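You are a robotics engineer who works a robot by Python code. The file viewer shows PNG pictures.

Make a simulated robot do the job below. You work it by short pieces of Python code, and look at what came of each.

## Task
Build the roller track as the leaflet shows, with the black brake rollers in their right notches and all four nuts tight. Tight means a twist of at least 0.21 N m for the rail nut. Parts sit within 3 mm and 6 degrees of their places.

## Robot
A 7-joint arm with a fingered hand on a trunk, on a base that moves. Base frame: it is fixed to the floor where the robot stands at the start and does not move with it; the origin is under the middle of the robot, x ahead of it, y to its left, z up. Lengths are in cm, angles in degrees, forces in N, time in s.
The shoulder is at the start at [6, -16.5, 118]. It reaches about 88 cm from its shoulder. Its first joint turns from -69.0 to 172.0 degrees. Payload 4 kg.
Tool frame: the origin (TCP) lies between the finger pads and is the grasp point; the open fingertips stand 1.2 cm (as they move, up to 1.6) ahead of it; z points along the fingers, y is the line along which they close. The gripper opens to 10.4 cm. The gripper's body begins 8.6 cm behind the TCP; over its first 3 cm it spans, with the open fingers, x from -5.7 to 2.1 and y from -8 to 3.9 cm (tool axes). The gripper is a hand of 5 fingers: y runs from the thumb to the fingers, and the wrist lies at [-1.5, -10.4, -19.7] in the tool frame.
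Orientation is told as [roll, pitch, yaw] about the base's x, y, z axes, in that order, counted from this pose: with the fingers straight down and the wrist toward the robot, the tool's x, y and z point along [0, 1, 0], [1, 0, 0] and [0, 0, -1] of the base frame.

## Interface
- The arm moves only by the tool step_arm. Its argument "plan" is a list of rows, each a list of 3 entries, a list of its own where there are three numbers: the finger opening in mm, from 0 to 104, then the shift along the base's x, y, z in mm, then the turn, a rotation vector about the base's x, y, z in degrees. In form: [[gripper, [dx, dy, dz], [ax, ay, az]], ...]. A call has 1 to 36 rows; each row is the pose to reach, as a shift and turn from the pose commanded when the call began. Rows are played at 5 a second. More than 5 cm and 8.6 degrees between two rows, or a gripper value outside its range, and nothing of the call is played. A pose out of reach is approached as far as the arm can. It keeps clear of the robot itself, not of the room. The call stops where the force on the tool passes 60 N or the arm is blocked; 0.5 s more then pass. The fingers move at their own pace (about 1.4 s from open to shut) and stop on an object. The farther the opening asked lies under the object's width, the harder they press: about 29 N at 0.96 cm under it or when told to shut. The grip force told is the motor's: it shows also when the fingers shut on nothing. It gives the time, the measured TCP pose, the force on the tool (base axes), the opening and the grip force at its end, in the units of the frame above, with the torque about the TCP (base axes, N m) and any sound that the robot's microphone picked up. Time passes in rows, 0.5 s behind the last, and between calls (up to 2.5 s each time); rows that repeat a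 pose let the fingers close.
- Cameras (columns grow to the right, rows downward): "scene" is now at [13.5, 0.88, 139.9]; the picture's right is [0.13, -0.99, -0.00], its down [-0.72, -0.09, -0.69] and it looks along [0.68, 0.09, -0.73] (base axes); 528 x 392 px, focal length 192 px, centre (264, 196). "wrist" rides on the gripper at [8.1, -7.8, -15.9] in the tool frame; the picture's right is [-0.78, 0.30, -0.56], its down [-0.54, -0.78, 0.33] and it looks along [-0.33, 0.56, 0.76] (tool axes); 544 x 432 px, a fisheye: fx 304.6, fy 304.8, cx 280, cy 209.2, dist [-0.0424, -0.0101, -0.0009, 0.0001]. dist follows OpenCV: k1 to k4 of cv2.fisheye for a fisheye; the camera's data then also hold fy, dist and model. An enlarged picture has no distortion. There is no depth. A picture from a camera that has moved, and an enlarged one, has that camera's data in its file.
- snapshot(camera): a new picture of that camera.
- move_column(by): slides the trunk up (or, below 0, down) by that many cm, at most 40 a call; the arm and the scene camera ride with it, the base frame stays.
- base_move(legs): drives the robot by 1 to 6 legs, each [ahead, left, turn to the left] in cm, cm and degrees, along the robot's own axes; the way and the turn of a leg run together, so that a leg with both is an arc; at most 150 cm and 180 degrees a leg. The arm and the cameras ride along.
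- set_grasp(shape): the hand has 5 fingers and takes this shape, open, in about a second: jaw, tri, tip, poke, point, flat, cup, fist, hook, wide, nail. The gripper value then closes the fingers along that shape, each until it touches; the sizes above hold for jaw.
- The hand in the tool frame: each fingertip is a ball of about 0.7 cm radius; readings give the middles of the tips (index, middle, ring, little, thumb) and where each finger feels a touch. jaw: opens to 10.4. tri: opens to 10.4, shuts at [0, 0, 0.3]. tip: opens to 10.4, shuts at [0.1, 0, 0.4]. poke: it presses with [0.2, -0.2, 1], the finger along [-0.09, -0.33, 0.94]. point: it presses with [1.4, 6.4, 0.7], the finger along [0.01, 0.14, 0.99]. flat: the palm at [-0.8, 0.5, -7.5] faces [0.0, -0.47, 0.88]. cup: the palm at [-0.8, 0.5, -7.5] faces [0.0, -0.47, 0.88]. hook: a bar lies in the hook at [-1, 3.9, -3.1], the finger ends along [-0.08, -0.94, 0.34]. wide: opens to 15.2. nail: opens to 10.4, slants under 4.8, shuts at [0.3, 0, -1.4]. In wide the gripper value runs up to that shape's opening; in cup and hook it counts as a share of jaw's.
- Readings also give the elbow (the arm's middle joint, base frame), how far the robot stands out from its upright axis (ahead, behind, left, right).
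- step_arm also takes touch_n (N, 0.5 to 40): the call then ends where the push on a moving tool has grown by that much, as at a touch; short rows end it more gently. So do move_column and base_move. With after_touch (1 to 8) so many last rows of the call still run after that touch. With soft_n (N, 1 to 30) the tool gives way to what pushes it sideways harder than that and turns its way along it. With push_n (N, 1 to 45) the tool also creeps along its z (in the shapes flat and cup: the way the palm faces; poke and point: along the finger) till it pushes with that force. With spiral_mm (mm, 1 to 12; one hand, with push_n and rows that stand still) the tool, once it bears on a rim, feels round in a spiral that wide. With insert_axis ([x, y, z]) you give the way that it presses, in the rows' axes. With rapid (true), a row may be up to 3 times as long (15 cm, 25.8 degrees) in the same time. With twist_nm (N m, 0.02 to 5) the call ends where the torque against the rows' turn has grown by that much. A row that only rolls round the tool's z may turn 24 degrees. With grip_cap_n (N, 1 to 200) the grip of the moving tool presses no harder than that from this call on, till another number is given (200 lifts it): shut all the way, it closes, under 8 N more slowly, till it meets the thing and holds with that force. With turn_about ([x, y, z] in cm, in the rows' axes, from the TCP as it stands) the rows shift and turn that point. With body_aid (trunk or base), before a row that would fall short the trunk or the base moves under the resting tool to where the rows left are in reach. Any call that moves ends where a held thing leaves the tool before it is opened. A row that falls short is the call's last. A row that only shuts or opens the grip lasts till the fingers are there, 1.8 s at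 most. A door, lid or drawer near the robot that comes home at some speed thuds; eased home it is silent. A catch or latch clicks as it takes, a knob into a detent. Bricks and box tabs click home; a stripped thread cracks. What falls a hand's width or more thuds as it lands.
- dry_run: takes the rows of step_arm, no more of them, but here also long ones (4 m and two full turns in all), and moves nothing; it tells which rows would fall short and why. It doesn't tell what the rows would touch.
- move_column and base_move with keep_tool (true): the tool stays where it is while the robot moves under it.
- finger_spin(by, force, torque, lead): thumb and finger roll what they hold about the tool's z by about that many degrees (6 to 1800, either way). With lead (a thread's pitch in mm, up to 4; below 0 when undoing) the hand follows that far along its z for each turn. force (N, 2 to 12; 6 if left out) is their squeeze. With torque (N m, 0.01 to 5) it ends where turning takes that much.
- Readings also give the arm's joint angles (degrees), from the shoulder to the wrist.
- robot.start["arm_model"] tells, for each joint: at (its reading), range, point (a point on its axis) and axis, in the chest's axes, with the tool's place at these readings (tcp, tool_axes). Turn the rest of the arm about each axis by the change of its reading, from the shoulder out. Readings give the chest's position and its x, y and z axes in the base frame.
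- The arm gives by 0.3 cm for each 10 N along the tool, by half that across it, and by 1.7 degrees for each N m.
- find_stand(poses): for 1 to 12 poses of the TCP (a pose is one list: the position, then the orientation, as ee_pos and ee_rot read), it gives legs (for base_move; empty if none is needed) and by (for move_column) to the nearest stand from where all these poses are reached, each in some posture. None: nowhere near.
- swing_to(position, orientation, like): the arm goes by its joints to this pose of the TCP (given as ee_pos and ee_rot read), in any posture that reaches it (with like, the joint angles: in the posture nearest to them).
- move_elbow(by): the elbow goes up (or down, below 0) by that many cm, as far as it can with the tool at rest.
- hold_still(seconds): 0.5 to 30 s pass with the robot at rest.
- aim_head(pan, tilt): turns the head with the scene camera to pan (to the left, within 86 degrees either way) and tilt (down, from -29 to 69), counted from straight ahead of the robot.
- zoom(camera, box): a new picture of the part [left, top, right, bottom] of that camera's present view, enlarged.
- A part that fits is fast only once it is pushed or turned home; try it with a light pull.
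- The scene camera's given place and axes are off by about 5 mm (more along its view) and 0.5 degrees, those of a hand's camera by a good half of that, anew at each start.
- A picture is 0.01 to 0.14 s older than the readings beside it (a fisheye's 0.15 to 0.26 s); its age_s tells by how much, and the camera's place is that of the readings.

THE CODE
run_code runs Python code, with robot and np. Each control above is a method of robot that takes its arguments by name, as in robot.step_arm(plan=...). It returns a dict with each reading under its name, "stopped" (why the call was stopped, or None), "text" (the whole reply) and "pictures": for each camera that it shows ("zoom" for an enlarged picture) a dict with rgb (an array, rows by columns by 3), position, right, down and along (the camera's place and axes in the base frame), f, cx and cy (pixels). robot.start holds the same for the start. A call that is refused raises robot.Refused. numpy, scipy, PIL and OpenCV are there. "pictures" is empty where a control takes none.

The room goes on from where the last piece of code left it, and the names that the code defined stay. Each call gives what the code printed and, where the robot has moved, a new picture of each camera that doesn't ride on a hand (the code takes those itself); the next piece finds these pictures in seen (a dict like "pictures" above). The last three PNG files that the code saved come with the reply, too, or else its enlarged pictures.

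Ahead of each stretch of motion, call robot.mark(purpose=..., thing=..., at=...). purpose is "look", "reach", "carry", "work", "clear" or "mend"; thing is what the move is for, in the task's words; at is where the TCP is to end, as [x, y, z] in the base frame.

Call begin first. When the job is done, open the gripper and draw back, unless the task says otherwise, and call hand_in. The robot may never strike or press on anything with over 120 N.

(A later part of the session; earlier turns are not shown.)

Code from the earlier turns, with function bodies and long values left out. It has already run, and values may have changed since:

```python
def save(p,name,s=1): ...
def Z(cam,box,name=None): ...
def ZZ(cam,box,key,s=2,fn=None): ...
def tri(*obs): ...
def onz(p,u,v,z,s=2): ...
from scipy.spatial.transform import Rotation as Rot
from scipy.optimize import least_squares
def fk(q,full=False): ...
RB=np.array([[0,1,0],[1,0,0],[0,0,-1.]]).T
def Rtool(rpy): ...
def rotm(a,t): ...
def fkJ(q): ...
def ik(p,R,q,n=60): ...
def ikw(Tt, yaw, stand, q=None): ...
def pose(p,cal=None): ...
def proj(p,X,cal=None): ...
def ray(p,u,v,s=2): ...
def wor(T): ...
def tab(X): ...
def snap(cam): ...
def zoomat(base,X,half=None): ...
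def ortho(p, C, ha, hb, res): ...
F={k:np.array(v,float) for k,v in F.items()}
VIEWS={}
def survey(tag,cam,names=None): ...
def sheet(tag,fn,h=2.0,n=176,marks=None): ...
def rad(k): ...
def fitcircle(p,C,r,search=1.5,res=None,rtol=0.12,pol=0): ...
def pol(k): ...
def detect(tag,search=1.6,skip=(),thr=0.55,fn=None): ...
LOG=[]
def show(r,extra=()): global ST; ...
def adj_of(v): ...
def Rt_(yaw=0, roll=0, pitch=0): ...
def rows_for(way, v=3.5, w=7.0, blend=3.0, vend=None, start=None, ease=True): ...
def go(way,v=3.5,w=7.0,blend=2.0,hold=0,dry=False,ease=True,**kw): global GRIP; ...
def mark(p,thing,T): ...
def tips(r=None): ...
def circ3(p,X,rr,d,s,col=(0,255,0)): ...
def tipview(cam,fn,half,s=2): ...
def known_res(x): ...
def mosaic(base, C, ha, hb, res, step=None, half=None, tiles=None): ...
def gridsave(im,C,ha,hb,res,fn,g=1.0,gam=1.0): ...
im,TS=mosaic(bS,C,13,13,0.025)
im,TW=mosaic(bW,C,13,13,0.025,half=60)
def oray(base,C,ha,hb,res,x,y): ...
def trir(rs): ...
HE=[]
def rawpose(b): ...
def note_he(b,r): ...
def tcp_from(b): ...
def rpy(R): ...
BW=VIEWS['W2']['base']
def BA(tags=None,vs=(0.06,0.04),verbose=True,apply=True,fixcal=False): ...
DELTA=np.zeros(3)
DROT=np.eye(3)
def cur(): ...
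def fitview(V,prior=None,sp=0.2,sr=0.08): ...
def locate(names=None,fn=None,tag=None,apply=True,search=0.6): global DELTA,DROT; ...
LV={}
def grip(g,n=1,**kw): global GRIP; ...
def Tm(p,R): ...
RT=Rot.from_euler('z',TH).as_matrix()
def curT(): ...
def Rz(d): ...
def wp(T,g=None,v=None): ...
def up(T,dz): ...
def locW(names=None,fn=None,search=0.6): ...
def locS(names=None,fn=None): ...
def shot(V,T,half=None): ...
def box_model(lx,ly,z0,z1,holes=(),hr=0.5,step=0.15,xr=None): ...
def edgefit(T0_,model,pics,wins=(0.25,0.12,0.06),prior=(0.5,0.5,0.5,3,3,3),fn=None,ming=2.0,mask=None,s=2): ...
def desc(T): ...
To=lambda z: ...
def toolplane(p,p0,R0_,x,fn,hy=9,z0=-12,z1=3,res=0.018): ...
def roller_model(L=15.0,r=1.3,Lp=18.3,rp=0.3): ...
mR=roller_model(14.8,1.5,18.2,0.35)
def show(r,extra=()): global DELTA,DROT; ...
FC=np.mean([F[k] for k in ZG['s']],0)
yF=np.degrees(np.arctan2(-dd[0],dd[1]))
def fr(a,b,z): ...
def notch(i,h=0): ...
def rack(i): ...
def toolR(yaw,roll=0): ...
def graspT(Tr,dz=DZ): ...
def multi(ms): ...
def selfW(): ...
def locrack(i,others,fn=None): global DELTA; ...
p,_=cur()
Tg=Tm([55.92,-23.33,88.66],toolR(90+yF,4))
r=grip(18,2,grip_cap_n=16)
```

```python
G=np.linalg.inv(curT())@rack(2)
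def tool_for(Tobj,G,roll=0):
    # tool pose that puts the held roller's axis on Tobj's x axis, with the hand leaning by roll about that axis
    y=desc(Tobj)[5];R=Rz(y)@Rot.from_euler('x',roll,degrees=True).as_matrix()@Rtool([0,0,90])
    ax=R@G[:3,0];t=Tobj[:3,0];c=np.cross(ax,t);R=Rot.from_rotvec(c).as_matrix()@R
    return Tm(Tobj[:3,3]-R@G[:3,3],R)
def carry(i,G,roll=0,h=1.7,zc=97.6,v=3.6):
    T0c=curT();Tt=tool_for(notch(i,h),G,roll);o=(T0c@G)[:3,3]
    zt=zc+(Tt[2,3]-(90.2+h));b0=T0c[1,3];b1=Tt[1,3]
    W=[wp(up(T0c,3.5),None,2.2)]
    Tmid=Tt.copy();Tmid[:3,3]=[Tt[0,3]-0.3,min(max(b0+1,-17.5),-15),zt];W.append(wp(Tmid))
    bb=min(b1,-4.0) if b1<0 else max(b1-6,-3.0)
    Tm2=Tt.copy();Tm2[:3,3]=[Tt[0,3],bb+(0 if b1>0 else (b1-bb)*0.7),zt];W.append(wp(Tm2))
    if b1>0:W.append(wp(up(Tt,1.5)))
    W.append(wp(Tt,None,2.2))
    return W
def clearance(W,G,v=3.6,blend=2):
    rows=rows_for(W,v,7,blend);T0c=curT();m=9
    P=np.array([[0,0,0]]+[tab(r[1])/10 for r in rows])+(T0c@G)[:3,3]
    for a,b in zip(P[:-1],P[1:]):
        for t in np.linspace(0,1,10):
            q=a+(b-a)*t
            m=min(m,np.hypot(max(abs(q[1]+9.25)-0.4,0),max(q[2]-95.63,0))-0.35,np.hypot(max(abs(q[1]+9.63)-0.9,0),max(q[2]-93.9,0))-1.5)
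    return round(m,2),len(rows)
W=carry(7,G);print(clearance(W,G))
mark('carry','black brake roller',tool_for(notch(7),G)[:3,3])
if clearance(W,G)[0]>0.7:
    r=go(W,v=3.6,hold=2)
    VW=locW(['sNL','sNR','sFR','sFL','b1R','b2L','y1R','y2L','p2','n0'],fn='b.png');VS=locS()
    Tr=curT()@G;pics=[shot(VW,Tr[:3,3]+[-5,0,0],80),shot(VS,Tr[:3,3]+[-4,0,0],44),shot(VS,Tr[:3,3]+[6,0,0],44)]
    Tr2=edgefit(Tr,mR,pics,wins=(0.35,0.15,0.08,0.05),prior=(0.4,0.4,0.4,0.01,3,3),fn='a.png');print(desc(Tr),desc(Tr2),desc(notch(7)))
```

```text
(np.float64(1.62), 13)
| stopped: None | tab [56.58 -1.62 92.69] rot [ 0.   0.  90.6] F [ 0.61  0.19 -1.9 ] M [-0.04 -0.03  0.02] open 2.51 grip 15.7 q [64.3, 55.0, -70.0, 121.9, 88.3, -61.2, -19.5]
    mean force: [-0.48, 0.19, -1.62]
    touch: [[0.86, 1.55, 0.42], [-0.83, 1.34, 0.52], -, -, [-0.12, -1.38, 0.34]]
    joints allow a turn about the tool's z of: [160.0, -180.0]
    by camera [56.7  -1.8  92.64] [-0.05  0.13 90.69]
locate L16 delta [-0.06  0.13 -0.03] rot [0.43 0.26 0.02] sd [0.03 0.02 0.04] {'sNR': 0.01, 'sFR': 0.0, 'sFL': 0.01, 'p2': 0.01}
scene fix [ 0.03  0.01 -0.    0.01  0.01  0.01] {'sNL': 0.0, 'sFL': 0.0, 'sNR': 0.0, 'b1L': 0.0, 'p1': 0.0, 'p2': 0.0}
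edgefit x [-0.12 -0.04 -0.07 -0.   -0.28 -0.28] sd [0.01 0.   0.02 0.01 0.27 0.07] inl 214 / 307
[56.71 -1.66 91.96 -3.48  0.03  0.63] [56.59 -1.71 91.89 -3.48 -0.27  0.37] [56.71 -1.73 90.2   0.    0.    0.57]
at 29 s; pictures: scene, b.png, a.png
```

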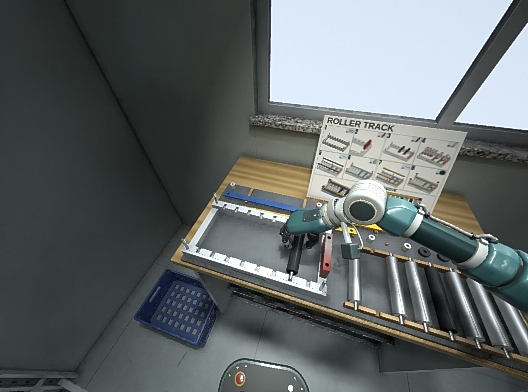

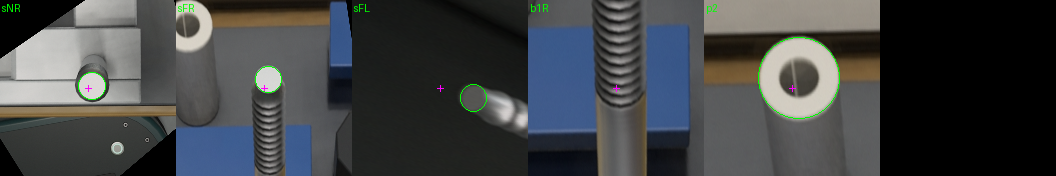

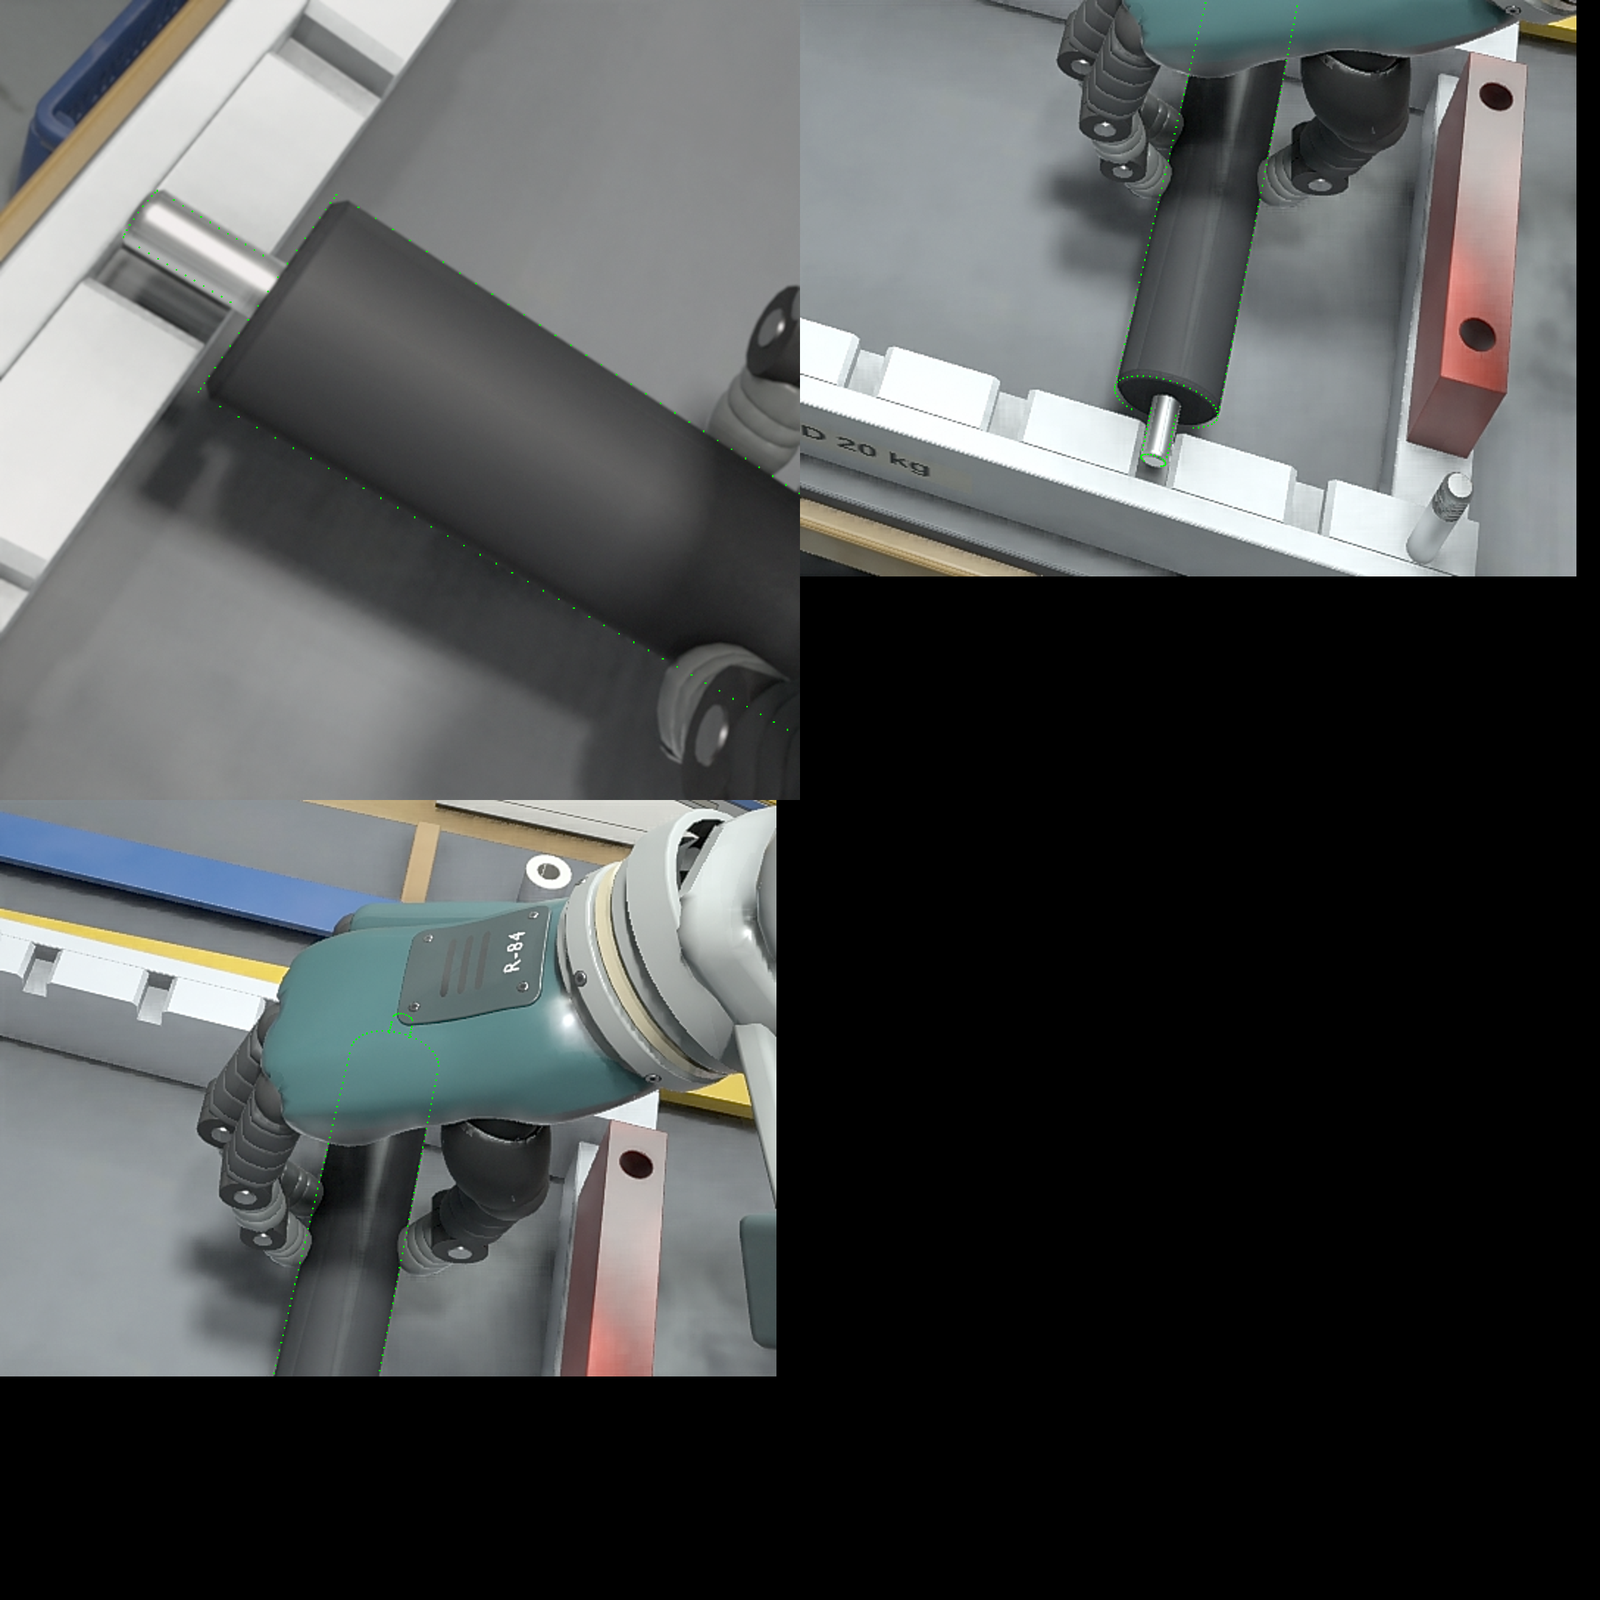

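```python
def fitview(V,prior=None,sp=0.15,sr=0.2):
    o,R=pose(V['base']);ks=list(V['obs']);P=wor(np.array([F[k] for k in ks]))
    d=np.array([[(V['obs'][k][0]-V['tiles'][k]['cx'])/V['tiles'][k]['f'],(V['obs'][k][1]-V['tiles'][k]['cy'])/V['tiles'][k]['f'],1] for k in ks]);d/=np.linalg.norm(d,axis=1)[:,None]
    pr=np.zeros(3) if prior is None else prior
    def res(x):
        v=P-(o+wor(x[:3]));dw=d@(Rot.from_rotvec(np.radians(x[3:])).as_matrix()@R).T;e=v-dw*(v*dw).sum(1)[:,None]
        return np.r_[(e/0.015).ravel(),(x[:3]-pr)/sp,x[3:]/sr]
    s=least_squares(res,np.zeros(6),loss='soft_l1',f_scale=2.5);s=least_squares(res,s.x,loss='cauchy',f_scale=2.5);sd=np.sqrt(np.diag(np.linalg.inv(s.jac.T@s.jac)))
    e=np.linalg.norm(s.fun[:-6].reshape(-1,3),axis=1)*0.015
    return s.x,sd,dict(zip(ks,np.round(e,2).tolist()))
G=np.linalg.inv(curT())@Tr2
r=go([wp(tool_for(notch(7,1.2),G),None,0.4),wp(tool_for(notch(7,-0.35),G),None,0.4)],ease=False,touch_n=4)
print(desc(curT()@G));save(BW,'c.png',2)
```

```text
| stopped: stopped in row 6: the force on the tool changed by as much as was asked; the commanded pose now lies on the row's line, as far along as the tool got | tab [56.78 -1.67 90.83] rot [ 0.6  0.2 90.7] F [-0.09  1.11 -0.1 ] M [ 0.02  0.01 -0.01] open 2.49 grip 16.0 q [62.5, 54.5, -70.8, 120.6, 87.2, -60.0, -20.6]
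    touch: [[0.72, 1.39, 0.34], [-0.91, 1.39, 0.41], -, -, [-0.14, -1.44, 0.28]]
    joints allow a turn about the tool's z of: [160.0, -180.0]
    stopped in row 6: the force on the tool changed by as much as was asked; the commanded pose now lies on the row's line, as far along as the tool got
    by camera [56.75 -1.63 90.99] [ 0.55  0.17 90.68]
[56.71 -1.7  90.19 -4.01  0.25  0.34]
at 31 s; pictures: scene, c.png
```

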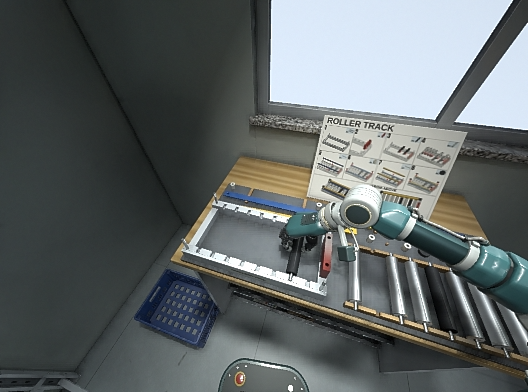

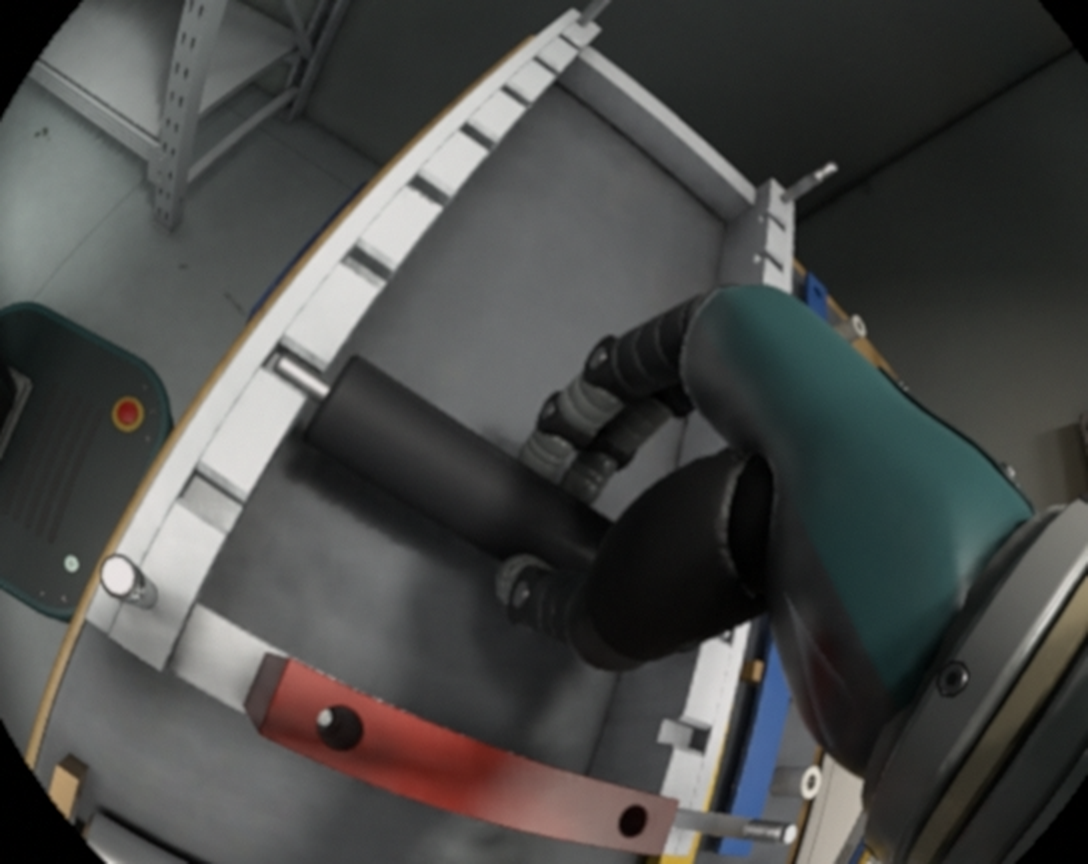

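```python
def back(i,roll,dz=0.7,g=33,hov=3.0):
    T0c=curT();Tg=Tm(rack(i)[:3,3],toolR(90+yF,roll));Tg[:3,3]-=Tg[:3,:3]@[0,0,dz]
    Tu=up(T0c,2.5);Ta=Tg.copy();Ta[:3,3]=[T0c[0,3],max(T0c[1,3]-5,min(T0c[1,3],-2.5)),96.6];Ta[:3,:3]=T0c[:3,:3]
    Tb=Tg.copy();Tb[:3,3]=[Tg[0,3],-15.5,96.6]
    W=[wp(Tu,None,2.2),wp(Ta),wp(Tb,g)]
    if Tg[1,3]<-25:Tc=up(Tg,hov+1.5);Tc[1,3]+=1.5;W.append(wp(Tc,g))
    W.append(wp(up(Tg,hov),g,2.5))
    return W,Tg
W,Tg=back(5,4,0.75)
mark('clear','black brake roller',curT()[:3,3]+[0,0,3])
grip(33,1)
mark('reach','black brake roller',Tg[:3,3])
r=go(W,v=4.2,hold=1)
T=locrack(5,[4,6],'a.png')
VS=locS();p=shot(VS,notch(7)[:3,3],60);T7=edgefit(notch(7),mR,[p],prior=(0.3,0.3,0.3,0.01,1,1),fn='b.png');print(desc(T7))
```

```text
| stopped: None | tab [56.81 -1.76 90.91] rot [ 0.6  0.2 90.7] F [0.13 0.59 0.3 ] M [-0.   -0.01  0.02] open 3.25 grip 0.1 q [62.4, 54.7, -70.8, 120.6, 87.3, -60.0, -20.9]
    mean force: [-0.1, 0.34, 0.33]
    fingertips: [[0.79, 2.31, 0.39], [-0.86, 2.31, 0.36], [-2.51, -0.56, -6.27], [-3.67, -0.75, -6.7], [-0.02, -2.39, 0.34]]
    joints allow a turn about the tool's z of: [160.0, -180.0]
    by camera [56.68 -1.78 90.81] [ 0.47  0.19 90.71]
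| stopped: None | tab [ 55.96 -38.22  91.68] rot [ 0.  -4.  90.7] F [ 0.46 -0.18  0.  ] M [-0.01  0.02  0.01] open 3.35 grip 0.1 q [54.8, 98.8, -72.4, 98.1, 135.7, -70.7, -95.2]
    joints allow a turn about the tool's z of: [110.0, -110.0]
    by camera [ 56.   -38.17  91.64] [ 0.06 -3.86 90.66]
edgefit x [-0.19 -0.23 -0.14  0.29 -0.29  0.06] sd [0.01 0.01 0.02 0.14 0.17 0.05] inl 283 / 306
shift [0.19 0.23 0.14] tcp [ 56.17 -37.96  91.8 ]
scene fix [ 0.02 -0.01 -0.01  0.01  0.01  0.01] {'sNL': 0.0, 'sFL': 0.0, 'sNR': 0.0, 'sFR': 0.0, 'b1L': 0.0, 'b1R': 0.0, 'p1': 0.0, 'p2': 0.01}
edgefit x [ 0.21  0.01 -0.27 -0.   -1.44  0.04] sd [0.08 0.   0.13 0.01 0.31 0.05] inl 145 / 211
[56.92 -1.72 89.93 -0.   -1.44  0.6 ]
at 36 s; pictures: scene, a.png, b.png
```

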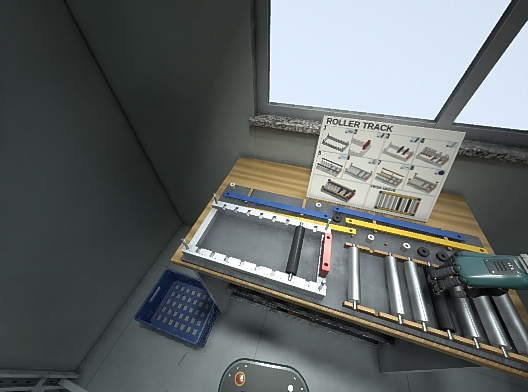

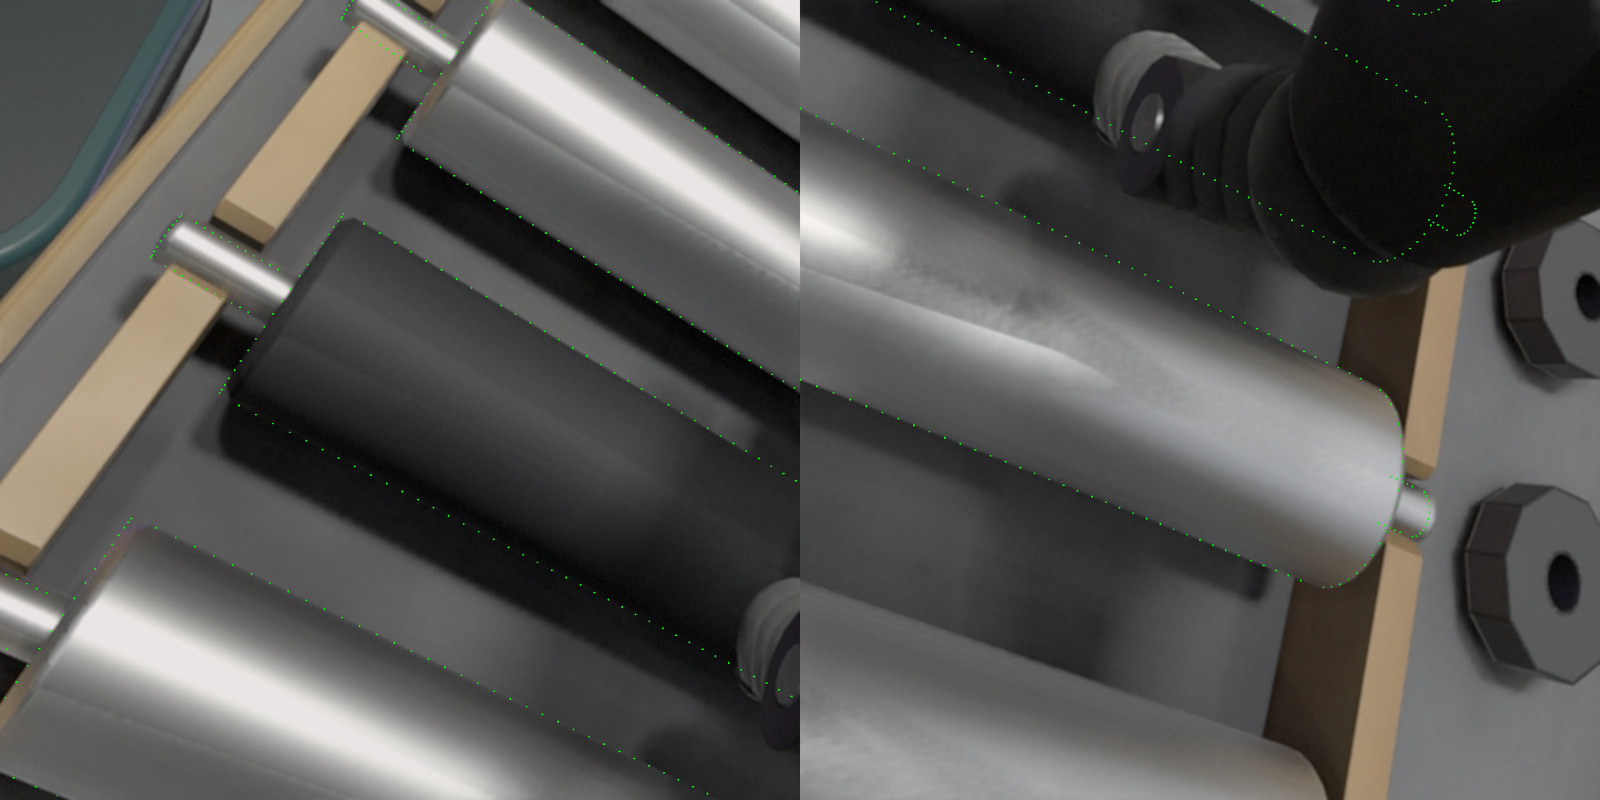

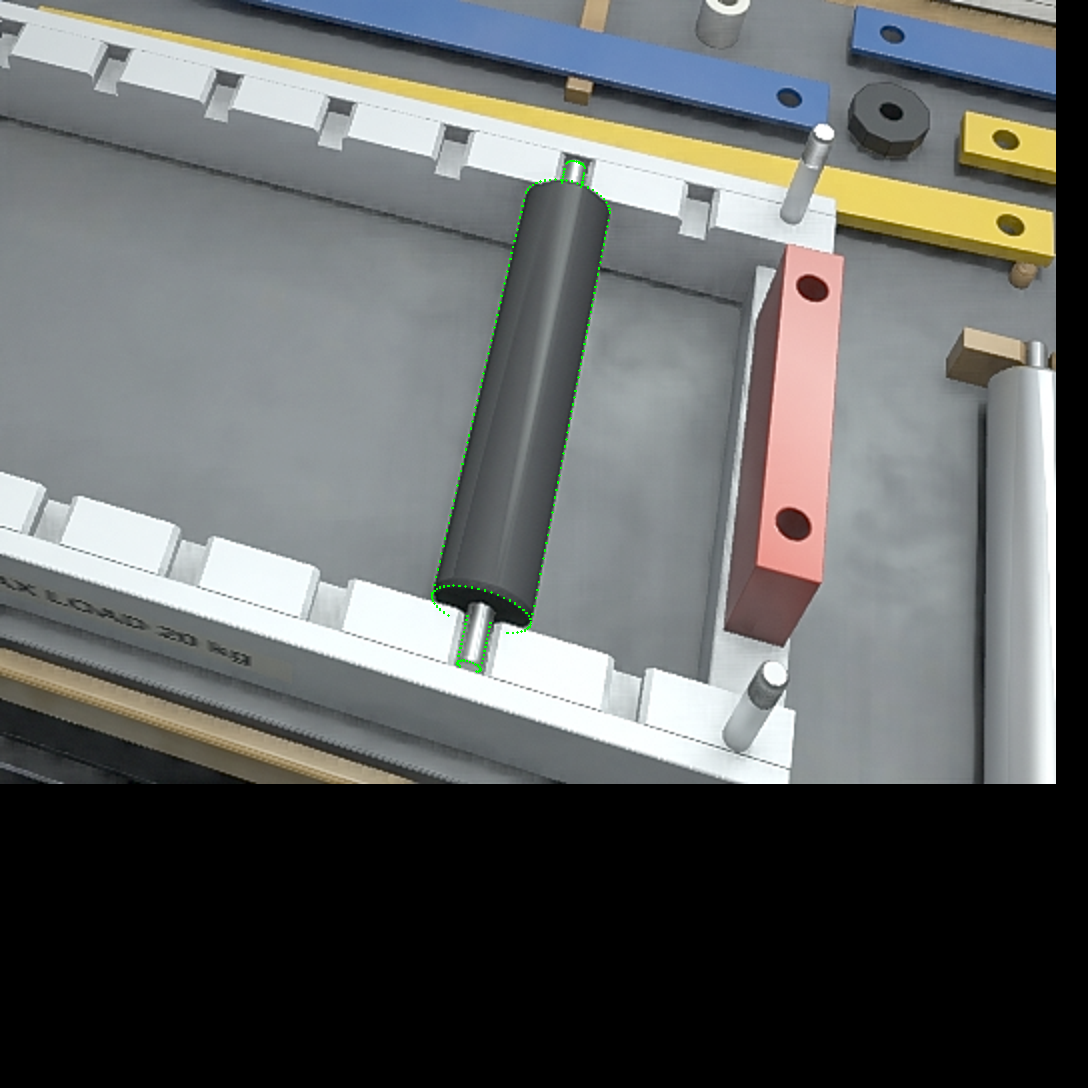

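```python
print('last in-hand',G[:3,3])
r=go([wp(Tg,32,0.7)],ease=False,touch_n=7)
if not r['stopped'] or cur()[0][2]<88.95:
    r=grip(18,2,grip_cap_n=16)
save(BW,'c.png',2)
```

```text
last in-hand [ 0.05 -0.05  0.72]
| stopped: None | tab [ 55.91 -38.51  88.79] rot [-0.4 -4.  90.6] F [ 0.06 -0.13  2.  ] M [ 0.02  0.03 -0.01] open 3.33 grip 0.0 q [52.8, 97.5, -75.3, 96.4, 136.6, -67.3, -99.5]
    touch: [-, [-0.97, 4.24, -0.03], -, -, [0.04, -3.39, -0.07]]
    joints allow a turn about the tool's z of: [110.0, -110.0]
    by camera [ 55.96 -38.42  88.69] [-0.44 -4.   90.77]
| stopped: None | tab [ 55.91 -38.49  88.8 ] rot [-0.4 -4.  90.6] F [-0.82  2.26  2.4 ] M [ 0.06  0.06 -0.02] open 2.49 grip 16.6 q [52.8, 97.4, -75.3, 96.4, 136.6, -67.3, -99.5]
    mean force: [-0.42, 1.6, 1.2]
    fingertips: [[0.94, 1.95, 0.39], [-0.88, 2.08, 0.48], [-2.49, -0.64, -6.17], [-3.57, -0.67, -6.83], [-0.01, -1.73, 0.11]]
    touch: [[0.89, 1.6, 0.58], [-0.9, 1.6, 0.47], -, -, [0.09, -1.31, 0.38]]
    joints allow a turn about the tool's z of: [110.0, -110.0]
    by camera [ 55.96 -38.39  88.7 ] [-0.4  -4.02 90.71]
at 39 s; pictures: scene, c.png
```

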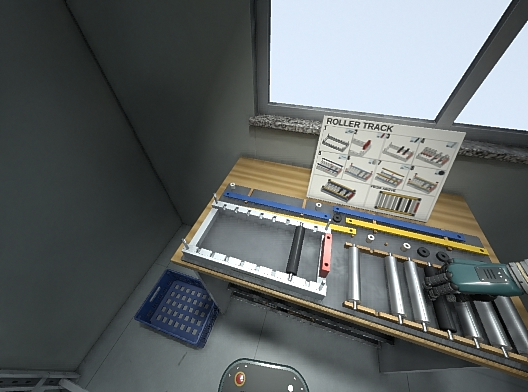

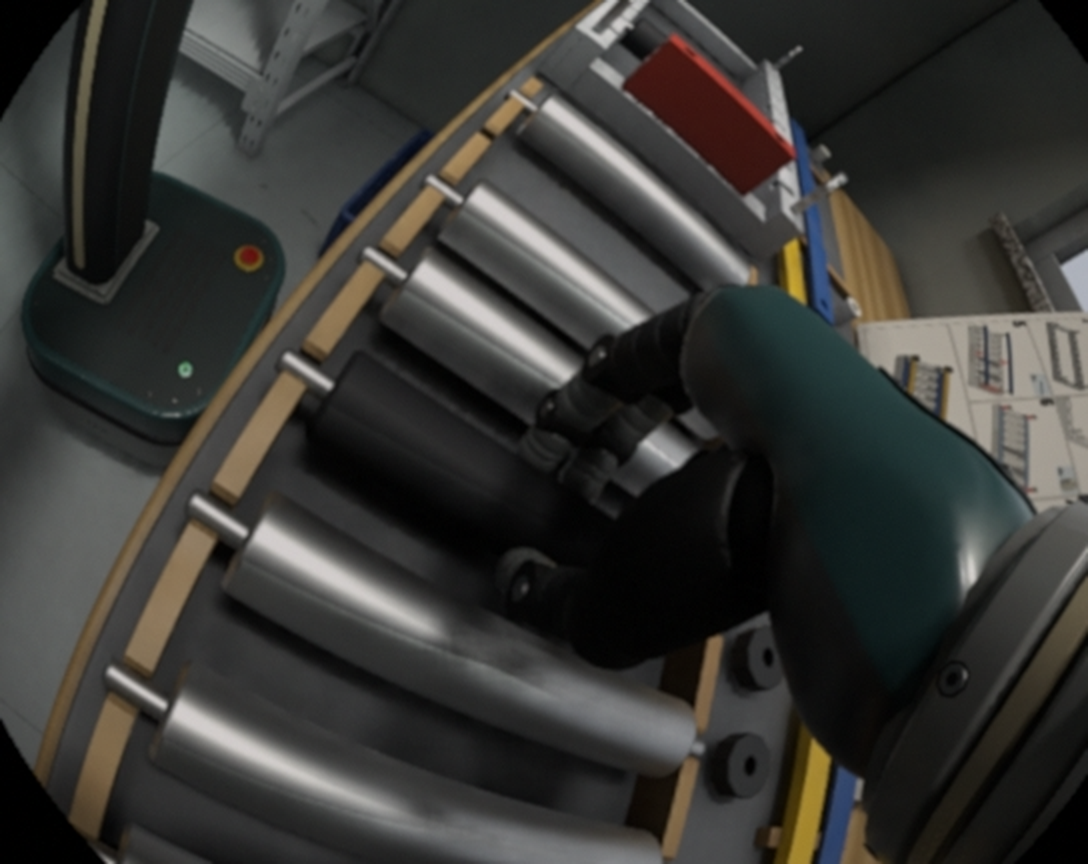

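```python
b=snap('wrist');print(BW['position'],b['position'],BW['age_s'],b['age_s'],np.abs(BW['rgb'].astype(int)-b['rgb']).mean())
for t in LV:
    V=LV[t];print(t,V['cam'],V['base']['position'],{tuple(p['position']) for p in V['tiles'].values()})
for t in VIEWS:
    V=VIEWS[t];print(t,V['cam'],V['base']['position'],{tuple(p['position']) for p in V['tiles'].values()})
print([(l['clock']) for l in LOG])
H=np.array([h[0] for h in HE]);print(H.mean(0),H.std(0));print(H)
```

```text
[ 61.96 -26.33 104.03] [ 61.96 -26.33 104.03] 0.186 0.186 6.265789533405955
L11 wrist [ 52.45  -1.84 105.95] {(np.float64(52.45), np.float64(-1.84), np.float64(105.95))}
L12 wrist [ 51.72   1.91 111.91] {(np.float64(51.72), np.float64(1.91), np.float64(111.91))}
L13 scene [ 26.11   9.63 140.17] {(np.float64(26.11), np.float64(9.63), np.float64(140.17))}
L14 wrist [ 52.23   1.67 108.86] {(np.float64(52.23), np.float64(1.67), np.float64(108.86))}
L15 wrist [ 55.86 -11.44 107.65] {(np.float64(55.86), np.float64(-11.44), np.float64(107.65))}
L16 wrist [ 48.78   9.02 108.64] {(np.float64(48.78), np.float64(9.02), np.float64(108.64))}
L17 scene [ 26.13   9.72 139.88] {(np.float64(26.13), np.float64(9.72), np.float64(139.88))}
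L18 scene [ 26.09   9.45 140.06] {(np.float64(26.09), np.float64(9.45), np.float64(140.06))}
S0 scene [ 13.5    0.88 139.9 ] {(np.float64(13.5), np.float64(0.88), np.float64(139.9))}
W0 wrist [ 32.14  14.17 136.79] {(np.float64(32.14), np.float64(14.17), np.float64(136.79))}
S1 scene [ 26.04   9.92 139.89] {(np.float64(26.04), np.float64(9.92), np.float64(139.89))}
W1 wrist [ 34.9   30.98 136.76] {(np.float64(34.9), np.float64(30.98), np.float64(136.76))}
W2 wrist [ 50.91  -1.21 124.97] {(np.float64(50.91), np.float64(-1.21), np.float64(124.97))}
S2 scene [ 26.1    9.62 139.77] {(np.float64(26.1), np.float64(9.62), np.float64(139.77))}
W3 wrist [ 52.36  -1.89 110.99] {(np.float64(52.36), np.float64(-1.89), np.float64(110.99))}
S3 scene [ 26.1    9.61 139.85] {(np.float64(26.1), np.float64(9.61), np.float64(139.85))}
[2.3, 3.2, 7.3, 9.1, 11.5, 13.0, 14.9, 17.2, 18.9, 21.1, 23.3, 24.7, 26.0, 29.3, 31.2, 32.5, 35.7, 37.3, 38.9]
[  8.12  -7.78 -15.97] [0.1  0.08 0.09]
[[  8.16  -7.72 -16.06]
 [  8.06  -7.84 -15.98]
 [  8.17  -7.83 -15.93]
 [  8.1   -7.77 -15.98]
 [  8.14  -7.69 -16.06]
 [  8.13  -7.67 -16.07]
 [  7.94  -7.78 -15.82]
 [  8.05  -7.75 -16.07]
 [  8.05  -7.76 -16.08]
 [  8.4   -7.97 -15.95]
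 [  8.08  -7.83 -16.  ]
 [  8.19  -7.78 -15.95]
 [  8.22  -7.82 -15.9 ]
 [  8.01  -7.96 -15.95]
 [  8.18  -7.76 -16.15]
 [  8.3   -7.82 -15.87]
 [  8.08  -7.7  -15.97]
 [  8.06  -7.72 -15.87]
 [  8.06  -7.71 -15.86]]
at 39 s; pictures: none, as the robot has not moved
```

```python
WN=['sNL','sNR','sFR','sFL','b1R','b1L','b2L','y1R','y2L','p2','p1','n0','y1L']
WN.remove('y1L')
def measure_held(G,fn='a.png',i=None):
    VW=locW(WN,fn='b.png');VS=locS()
    Tr=curT()@G;pics=[shot(VW,Tr[:3,3]+[-5,0,0],80),shot(VS,Tr[:3,3]+[-4,0,0],44)]
    Tr2=edgefit(Tr,mR,pics,wins=(0.35,0.15,0.08,0.05),prior=(0.4,0.4,0.4,0.01,3,3),fn=fn);G2=np.linalg.inv(curT())@Tr2
    print('held',desc(Tr2),'in hand',G2[:3,3],G2[:3,0],'notch',desc(notch(i)) if i else '');return G2
G=np.linalg.inv(curT())@rack(5);print(G[:3,3])
W=carry(5,G,roll=0);print(clearance(W,G))
mark('carry','black brake roller',tool_for(notch(5),G)[:3,3])
if clearance(W,G)[0]>0.7:
    r=go(W,v=3.8,hold=3)
    G=measure_held(G,i=5)
```

```text
[-0.13  0.15  0.86]
(np.float64(1.63), 18)
| stopped: None | tab [56.63  7.1  92.49] rot [-0.4 -0.1 90.8] F [-0.15 -0.37 -1.5 ] M [ 0.01  0.02 -0.03] open 2.38 grip 16.3 q [65.4, 39.5, -70.8, 116.9, 79.2, -64.1, -8.8]
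    mean force: [0.17, -0.2, -1.7]
    touch: [[0.84, 1.49, 0.51], [-0.86, 1.53, 0.51], -, -, [0.08, -1.39, 0.41]]
    joints allow a turn about the tool's z of: [150.0, -180.0]
    by camera [56.5   7.   92.75] [-0.39 -0.2  90.59]
locate L19 delta [0.14 0.14 0.11] rot [ 0.21 -0.03 -0.02] sd [0.11 0.14 0.14] {'sFL': 0.0}
scene fix [ 0.02  0.01 -0.    0.    0.    0.  ] {'sNL': 0.0, 'sFL': 0.01, 'sNR': 0.0, 'sFR': 0.0, 'b1L': 0.0, 'b1R': 0.0, 'p1': 0.0}
edgefit x [-0.09 -0.42  0.41  0.   -3.54 -0.93] sd [0.01 0.02 0.04 0.01 0.42 0.17] inl 117 / 188
held [56.7   6.91 92.43 -3.62 -3.7  -0.27] in hand [-0.05 -0.24  0.43] [-1.   -0.01 -0.06] notch [56.62  7.07 90.2   0.    0.    0.57]
at 43 s; pictures: scene, b.png, a.png
```

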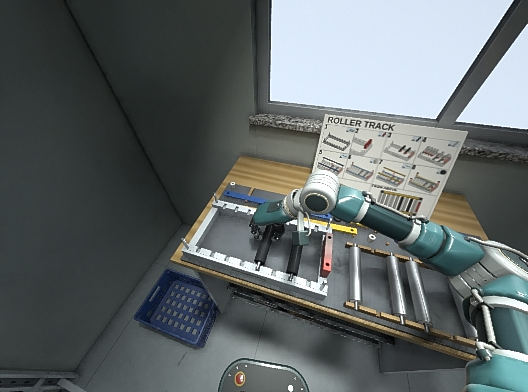

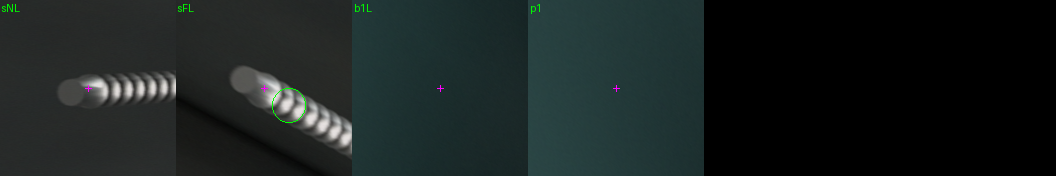

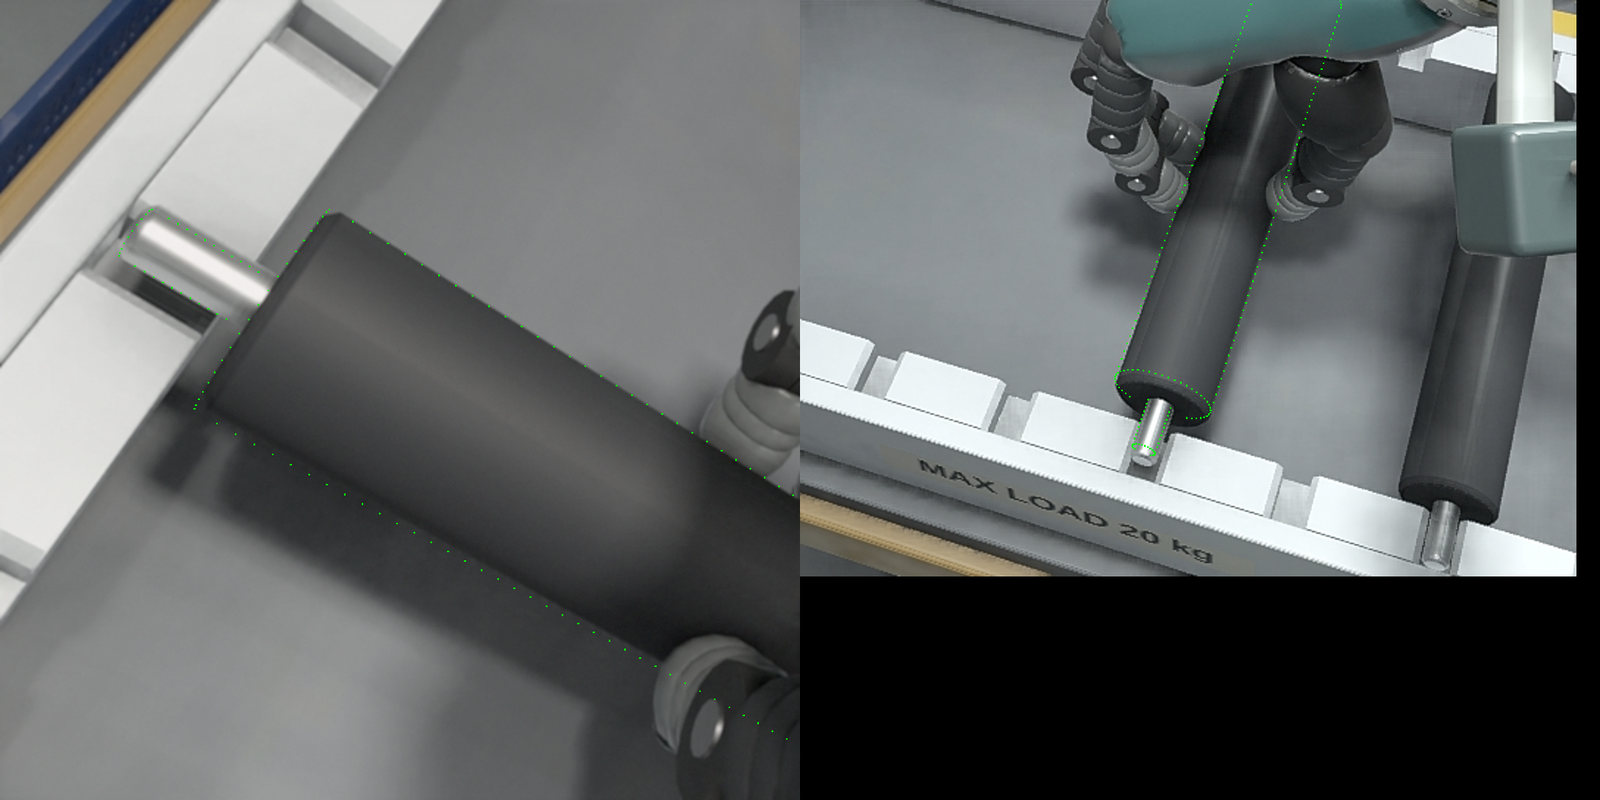

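```python
def frame_model(ai=7.75,am=9.35,ao=10.1,ch=0.65,L=20.1,sides=(-1,1)):
    P=[];D=[];nb=15.4-4.4*np.arange(8)
    for s in sides:
        for b in np.arange(-L+0.2,L-0.1,0.2):
            P.append([s*ao,b,0]);D.append([0,1,0])
            if np.abs(b-nb).min()>ch+0.15 and abs(b)<17.5:P.append([s*ai,b,0]);D.append([0,1,0])
        for b in nb:
            for e in(-1,1):
                for a in np.arange(ai+0.15,am-0.1,0.1):P.append([s*a,b+e*ch,0]);D.append([1,0,0])
            for t in np.arange(-0.4,0.41,0.1):P.append([s*am,b+t,0]);D.append([0,1,0])
    P=np.array(P);D=np.array(D,float)
    return lambda cam:(P,D)
TF=Tm([FC[0],FC[1],90.85],Rz(yF))
pl=TS+TW
for par in [(7.75,9.35,10.1,0.65),(7.8,9.4,10.1,0.65),(7.7,9.3,10.1,0.65),(7.7,9.3,10.0,0.65),(7.75,9.35,10.1,0.7)]:
    T=edgefit(TF,frame_model(*par),pl,wins=(0.15,0.08,0.05),prior=(0.3,0.3,0.3,0.05,0.05,0.1));print(par,desc(T))
```

```text
edgefit x [-0.07 -0.   -0.01 -0.03 -0.46 -0.01] sd [0.   0.   0.01 0.04 0.02 0.01] inl 1344 / 1623
(7.75, 9.35, 10.1, 0.65) [56.53  9.27 90.84 -0.03 -0.46  0.56]
edgefit x [-0.07 -0.   -0.    0.04 -0.36 -0.01] sd [0.   0.   0.01 0.05 0.03 0.01] inl 1097 / 1523
(7.8, 9.4, 10.1, 0.65) [56.53  9.27 90.85  0.04 -0.36  0.56]
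edgefit x [-0.09  0.    0.03 -0.03 -0.73  0.01] sd [0.   0.   0.01 0.05 0.03 0.02] inl 1204 / 1568
(7.7, 9.3, 10.1, 0.65) [56.51  9.28 90.88 -0.03 -0.73  0.58]
edgefit x [-0.11 -0.01  0.07 -0.08 -1.03 -0.05] sd [0.01 0.   0.01 0.04 0.02 0.02] inl 938 / 1491
(7.7, 9.3, 10.0, 0.65) [56.49  9.27 90.92 -0.08 -1.03  0.52]
edgefit x [-0.07 -0.04 -0.01 -0.01 -0.52  0.02] sd [0.   0.   0.01 0.04 0.03 0.02] inl 1114 / 1468
(7.75, 9.35, 10.1, 0.7) [56.52  9.23 90.84 -0.01 -0.52  0.59]
at 43 s; pictures: none, as the robot has not moved
```

```python
mF=frame_model();TF=Tm([56.56,9.27,90.85],Rz(yF))
def set_fix(Tfit,Ttrue,V):
    global DELTA,DROT
    C=Ttrue@np.linalg.inv(Tfit);Tc=C@curT();p,R=tcp_from(BW);d0=DELTA.copy()
    DELTA=Tc[:3,3]-p;DROT=RT@Tc[:3,:3]@R.T;print('hand shift',DELTA-d0,'rot',np.degrees(Rot.from_matrix(DROT).as_rotvec()),'tcp',cur()[0]);return selfW()
def reset_fix():
    global DELTA,DROT
    p,R=tcp_from(BW);DELTA=(tab(ST['ee_pos'])-p)/2;DROT=Rot.from_rotvec(Rot.from_matrix(Rtool(ST['ee_rot'])@R.T).as_rotvec()/2).as_matrix()
def locframe(spots=None,extra=(),fn=None,model=None,half=70):
    reset_fix();V=selfW();p=cur()[0];O=Tm(p,Rz(yF))
    spots=spots or [[48.5,p[1]+1,90.85],[48.5,p[1]+12,90.85],[65,p[1]-6,90.85],[65,p[1]+22,90.85]]
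    pics=[]
    for s_ in spots:
        q=zoomat(V['base'],wor(s_),half)
        if q is not None:q['adj']=V['fix'];pics.append(q)
    ms=[(model or mF,np.linalg.inv(O)@TF)]+[(m,np.linalg.inv(O)@T) for m,T in extra]
    T=edgefit(O,multi(ms),pics,wins=(0.25,0.12,0.07,0.05),prior=(0.1,0.1,0.1,0.15,0.15,0.15),fn=fn,s=1)
    return set_fix(T,O,V)
def measure_held(G,fn='a.png',i=None):
    VW=locframe(fn='b.png');VS=locS()
    Tr=curT()@G;pics=[shot(VW,Tr[:3,3]+[-5,0,0],80),shot(VS,Tr[:3,3]+[-4,0,0],44)]
    Tr2=edgefit(Tr,mR,pics,wins=(0.25,0.12,0.07,0.05),prior=(0.2,0.2,0.2,0.01,1,1),fn=fn);G2=np.linalg.inv(curT())@Tr2
    print('held',desc(Tr2),'in hand',G2[:3,3],G2[:3,0],'notch',desc(notch(i)) if i else '');return G2
G0=Tm([-0.05,0.05,0.8],RB.T@Rz(-90)@np.eye(3));G0[:3,:3]=Rtool([0,0,90]).T
G=measure_held(G0,i=5)
```

```text
edgefit x [-0.05  0.03  0.06 -0.15 -0.23  0.12] sd [0.01 0.01 0.01 0.05 0.08 0.02] inl 652 / 701
hand shift [ 0.05 -0.03 -0.06] rot [ 0.01  0.25 -0.01] tcp [56.61  7.02 92.57]
scene fix [ 0.02  0.01 -0.    0.    0.    0.  ] {'sNL': 0.0, 'sFL': 0.0, 'sNR': 0.0, 'sFR': 0.0, 'b1L': 0.0, 'b1R': 0.0, 'p1': 0.0}
edgefit x [ 0.02 -0.07  0.08  0.   -4.35 -0.75] sd [0.01 0.01 0.04 0.01 0.34 0.11] inl 160 / 242
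held [56.68  7.01 91.85  0.33 -4.51 -0.19] in hand [-0.07 -0.02  0.72] [-1.   -0.01 -0.08] notch [56.62  7.07 90.2   0.    0.    0.57]
at 43 s; pictures: b.png, a.png
```

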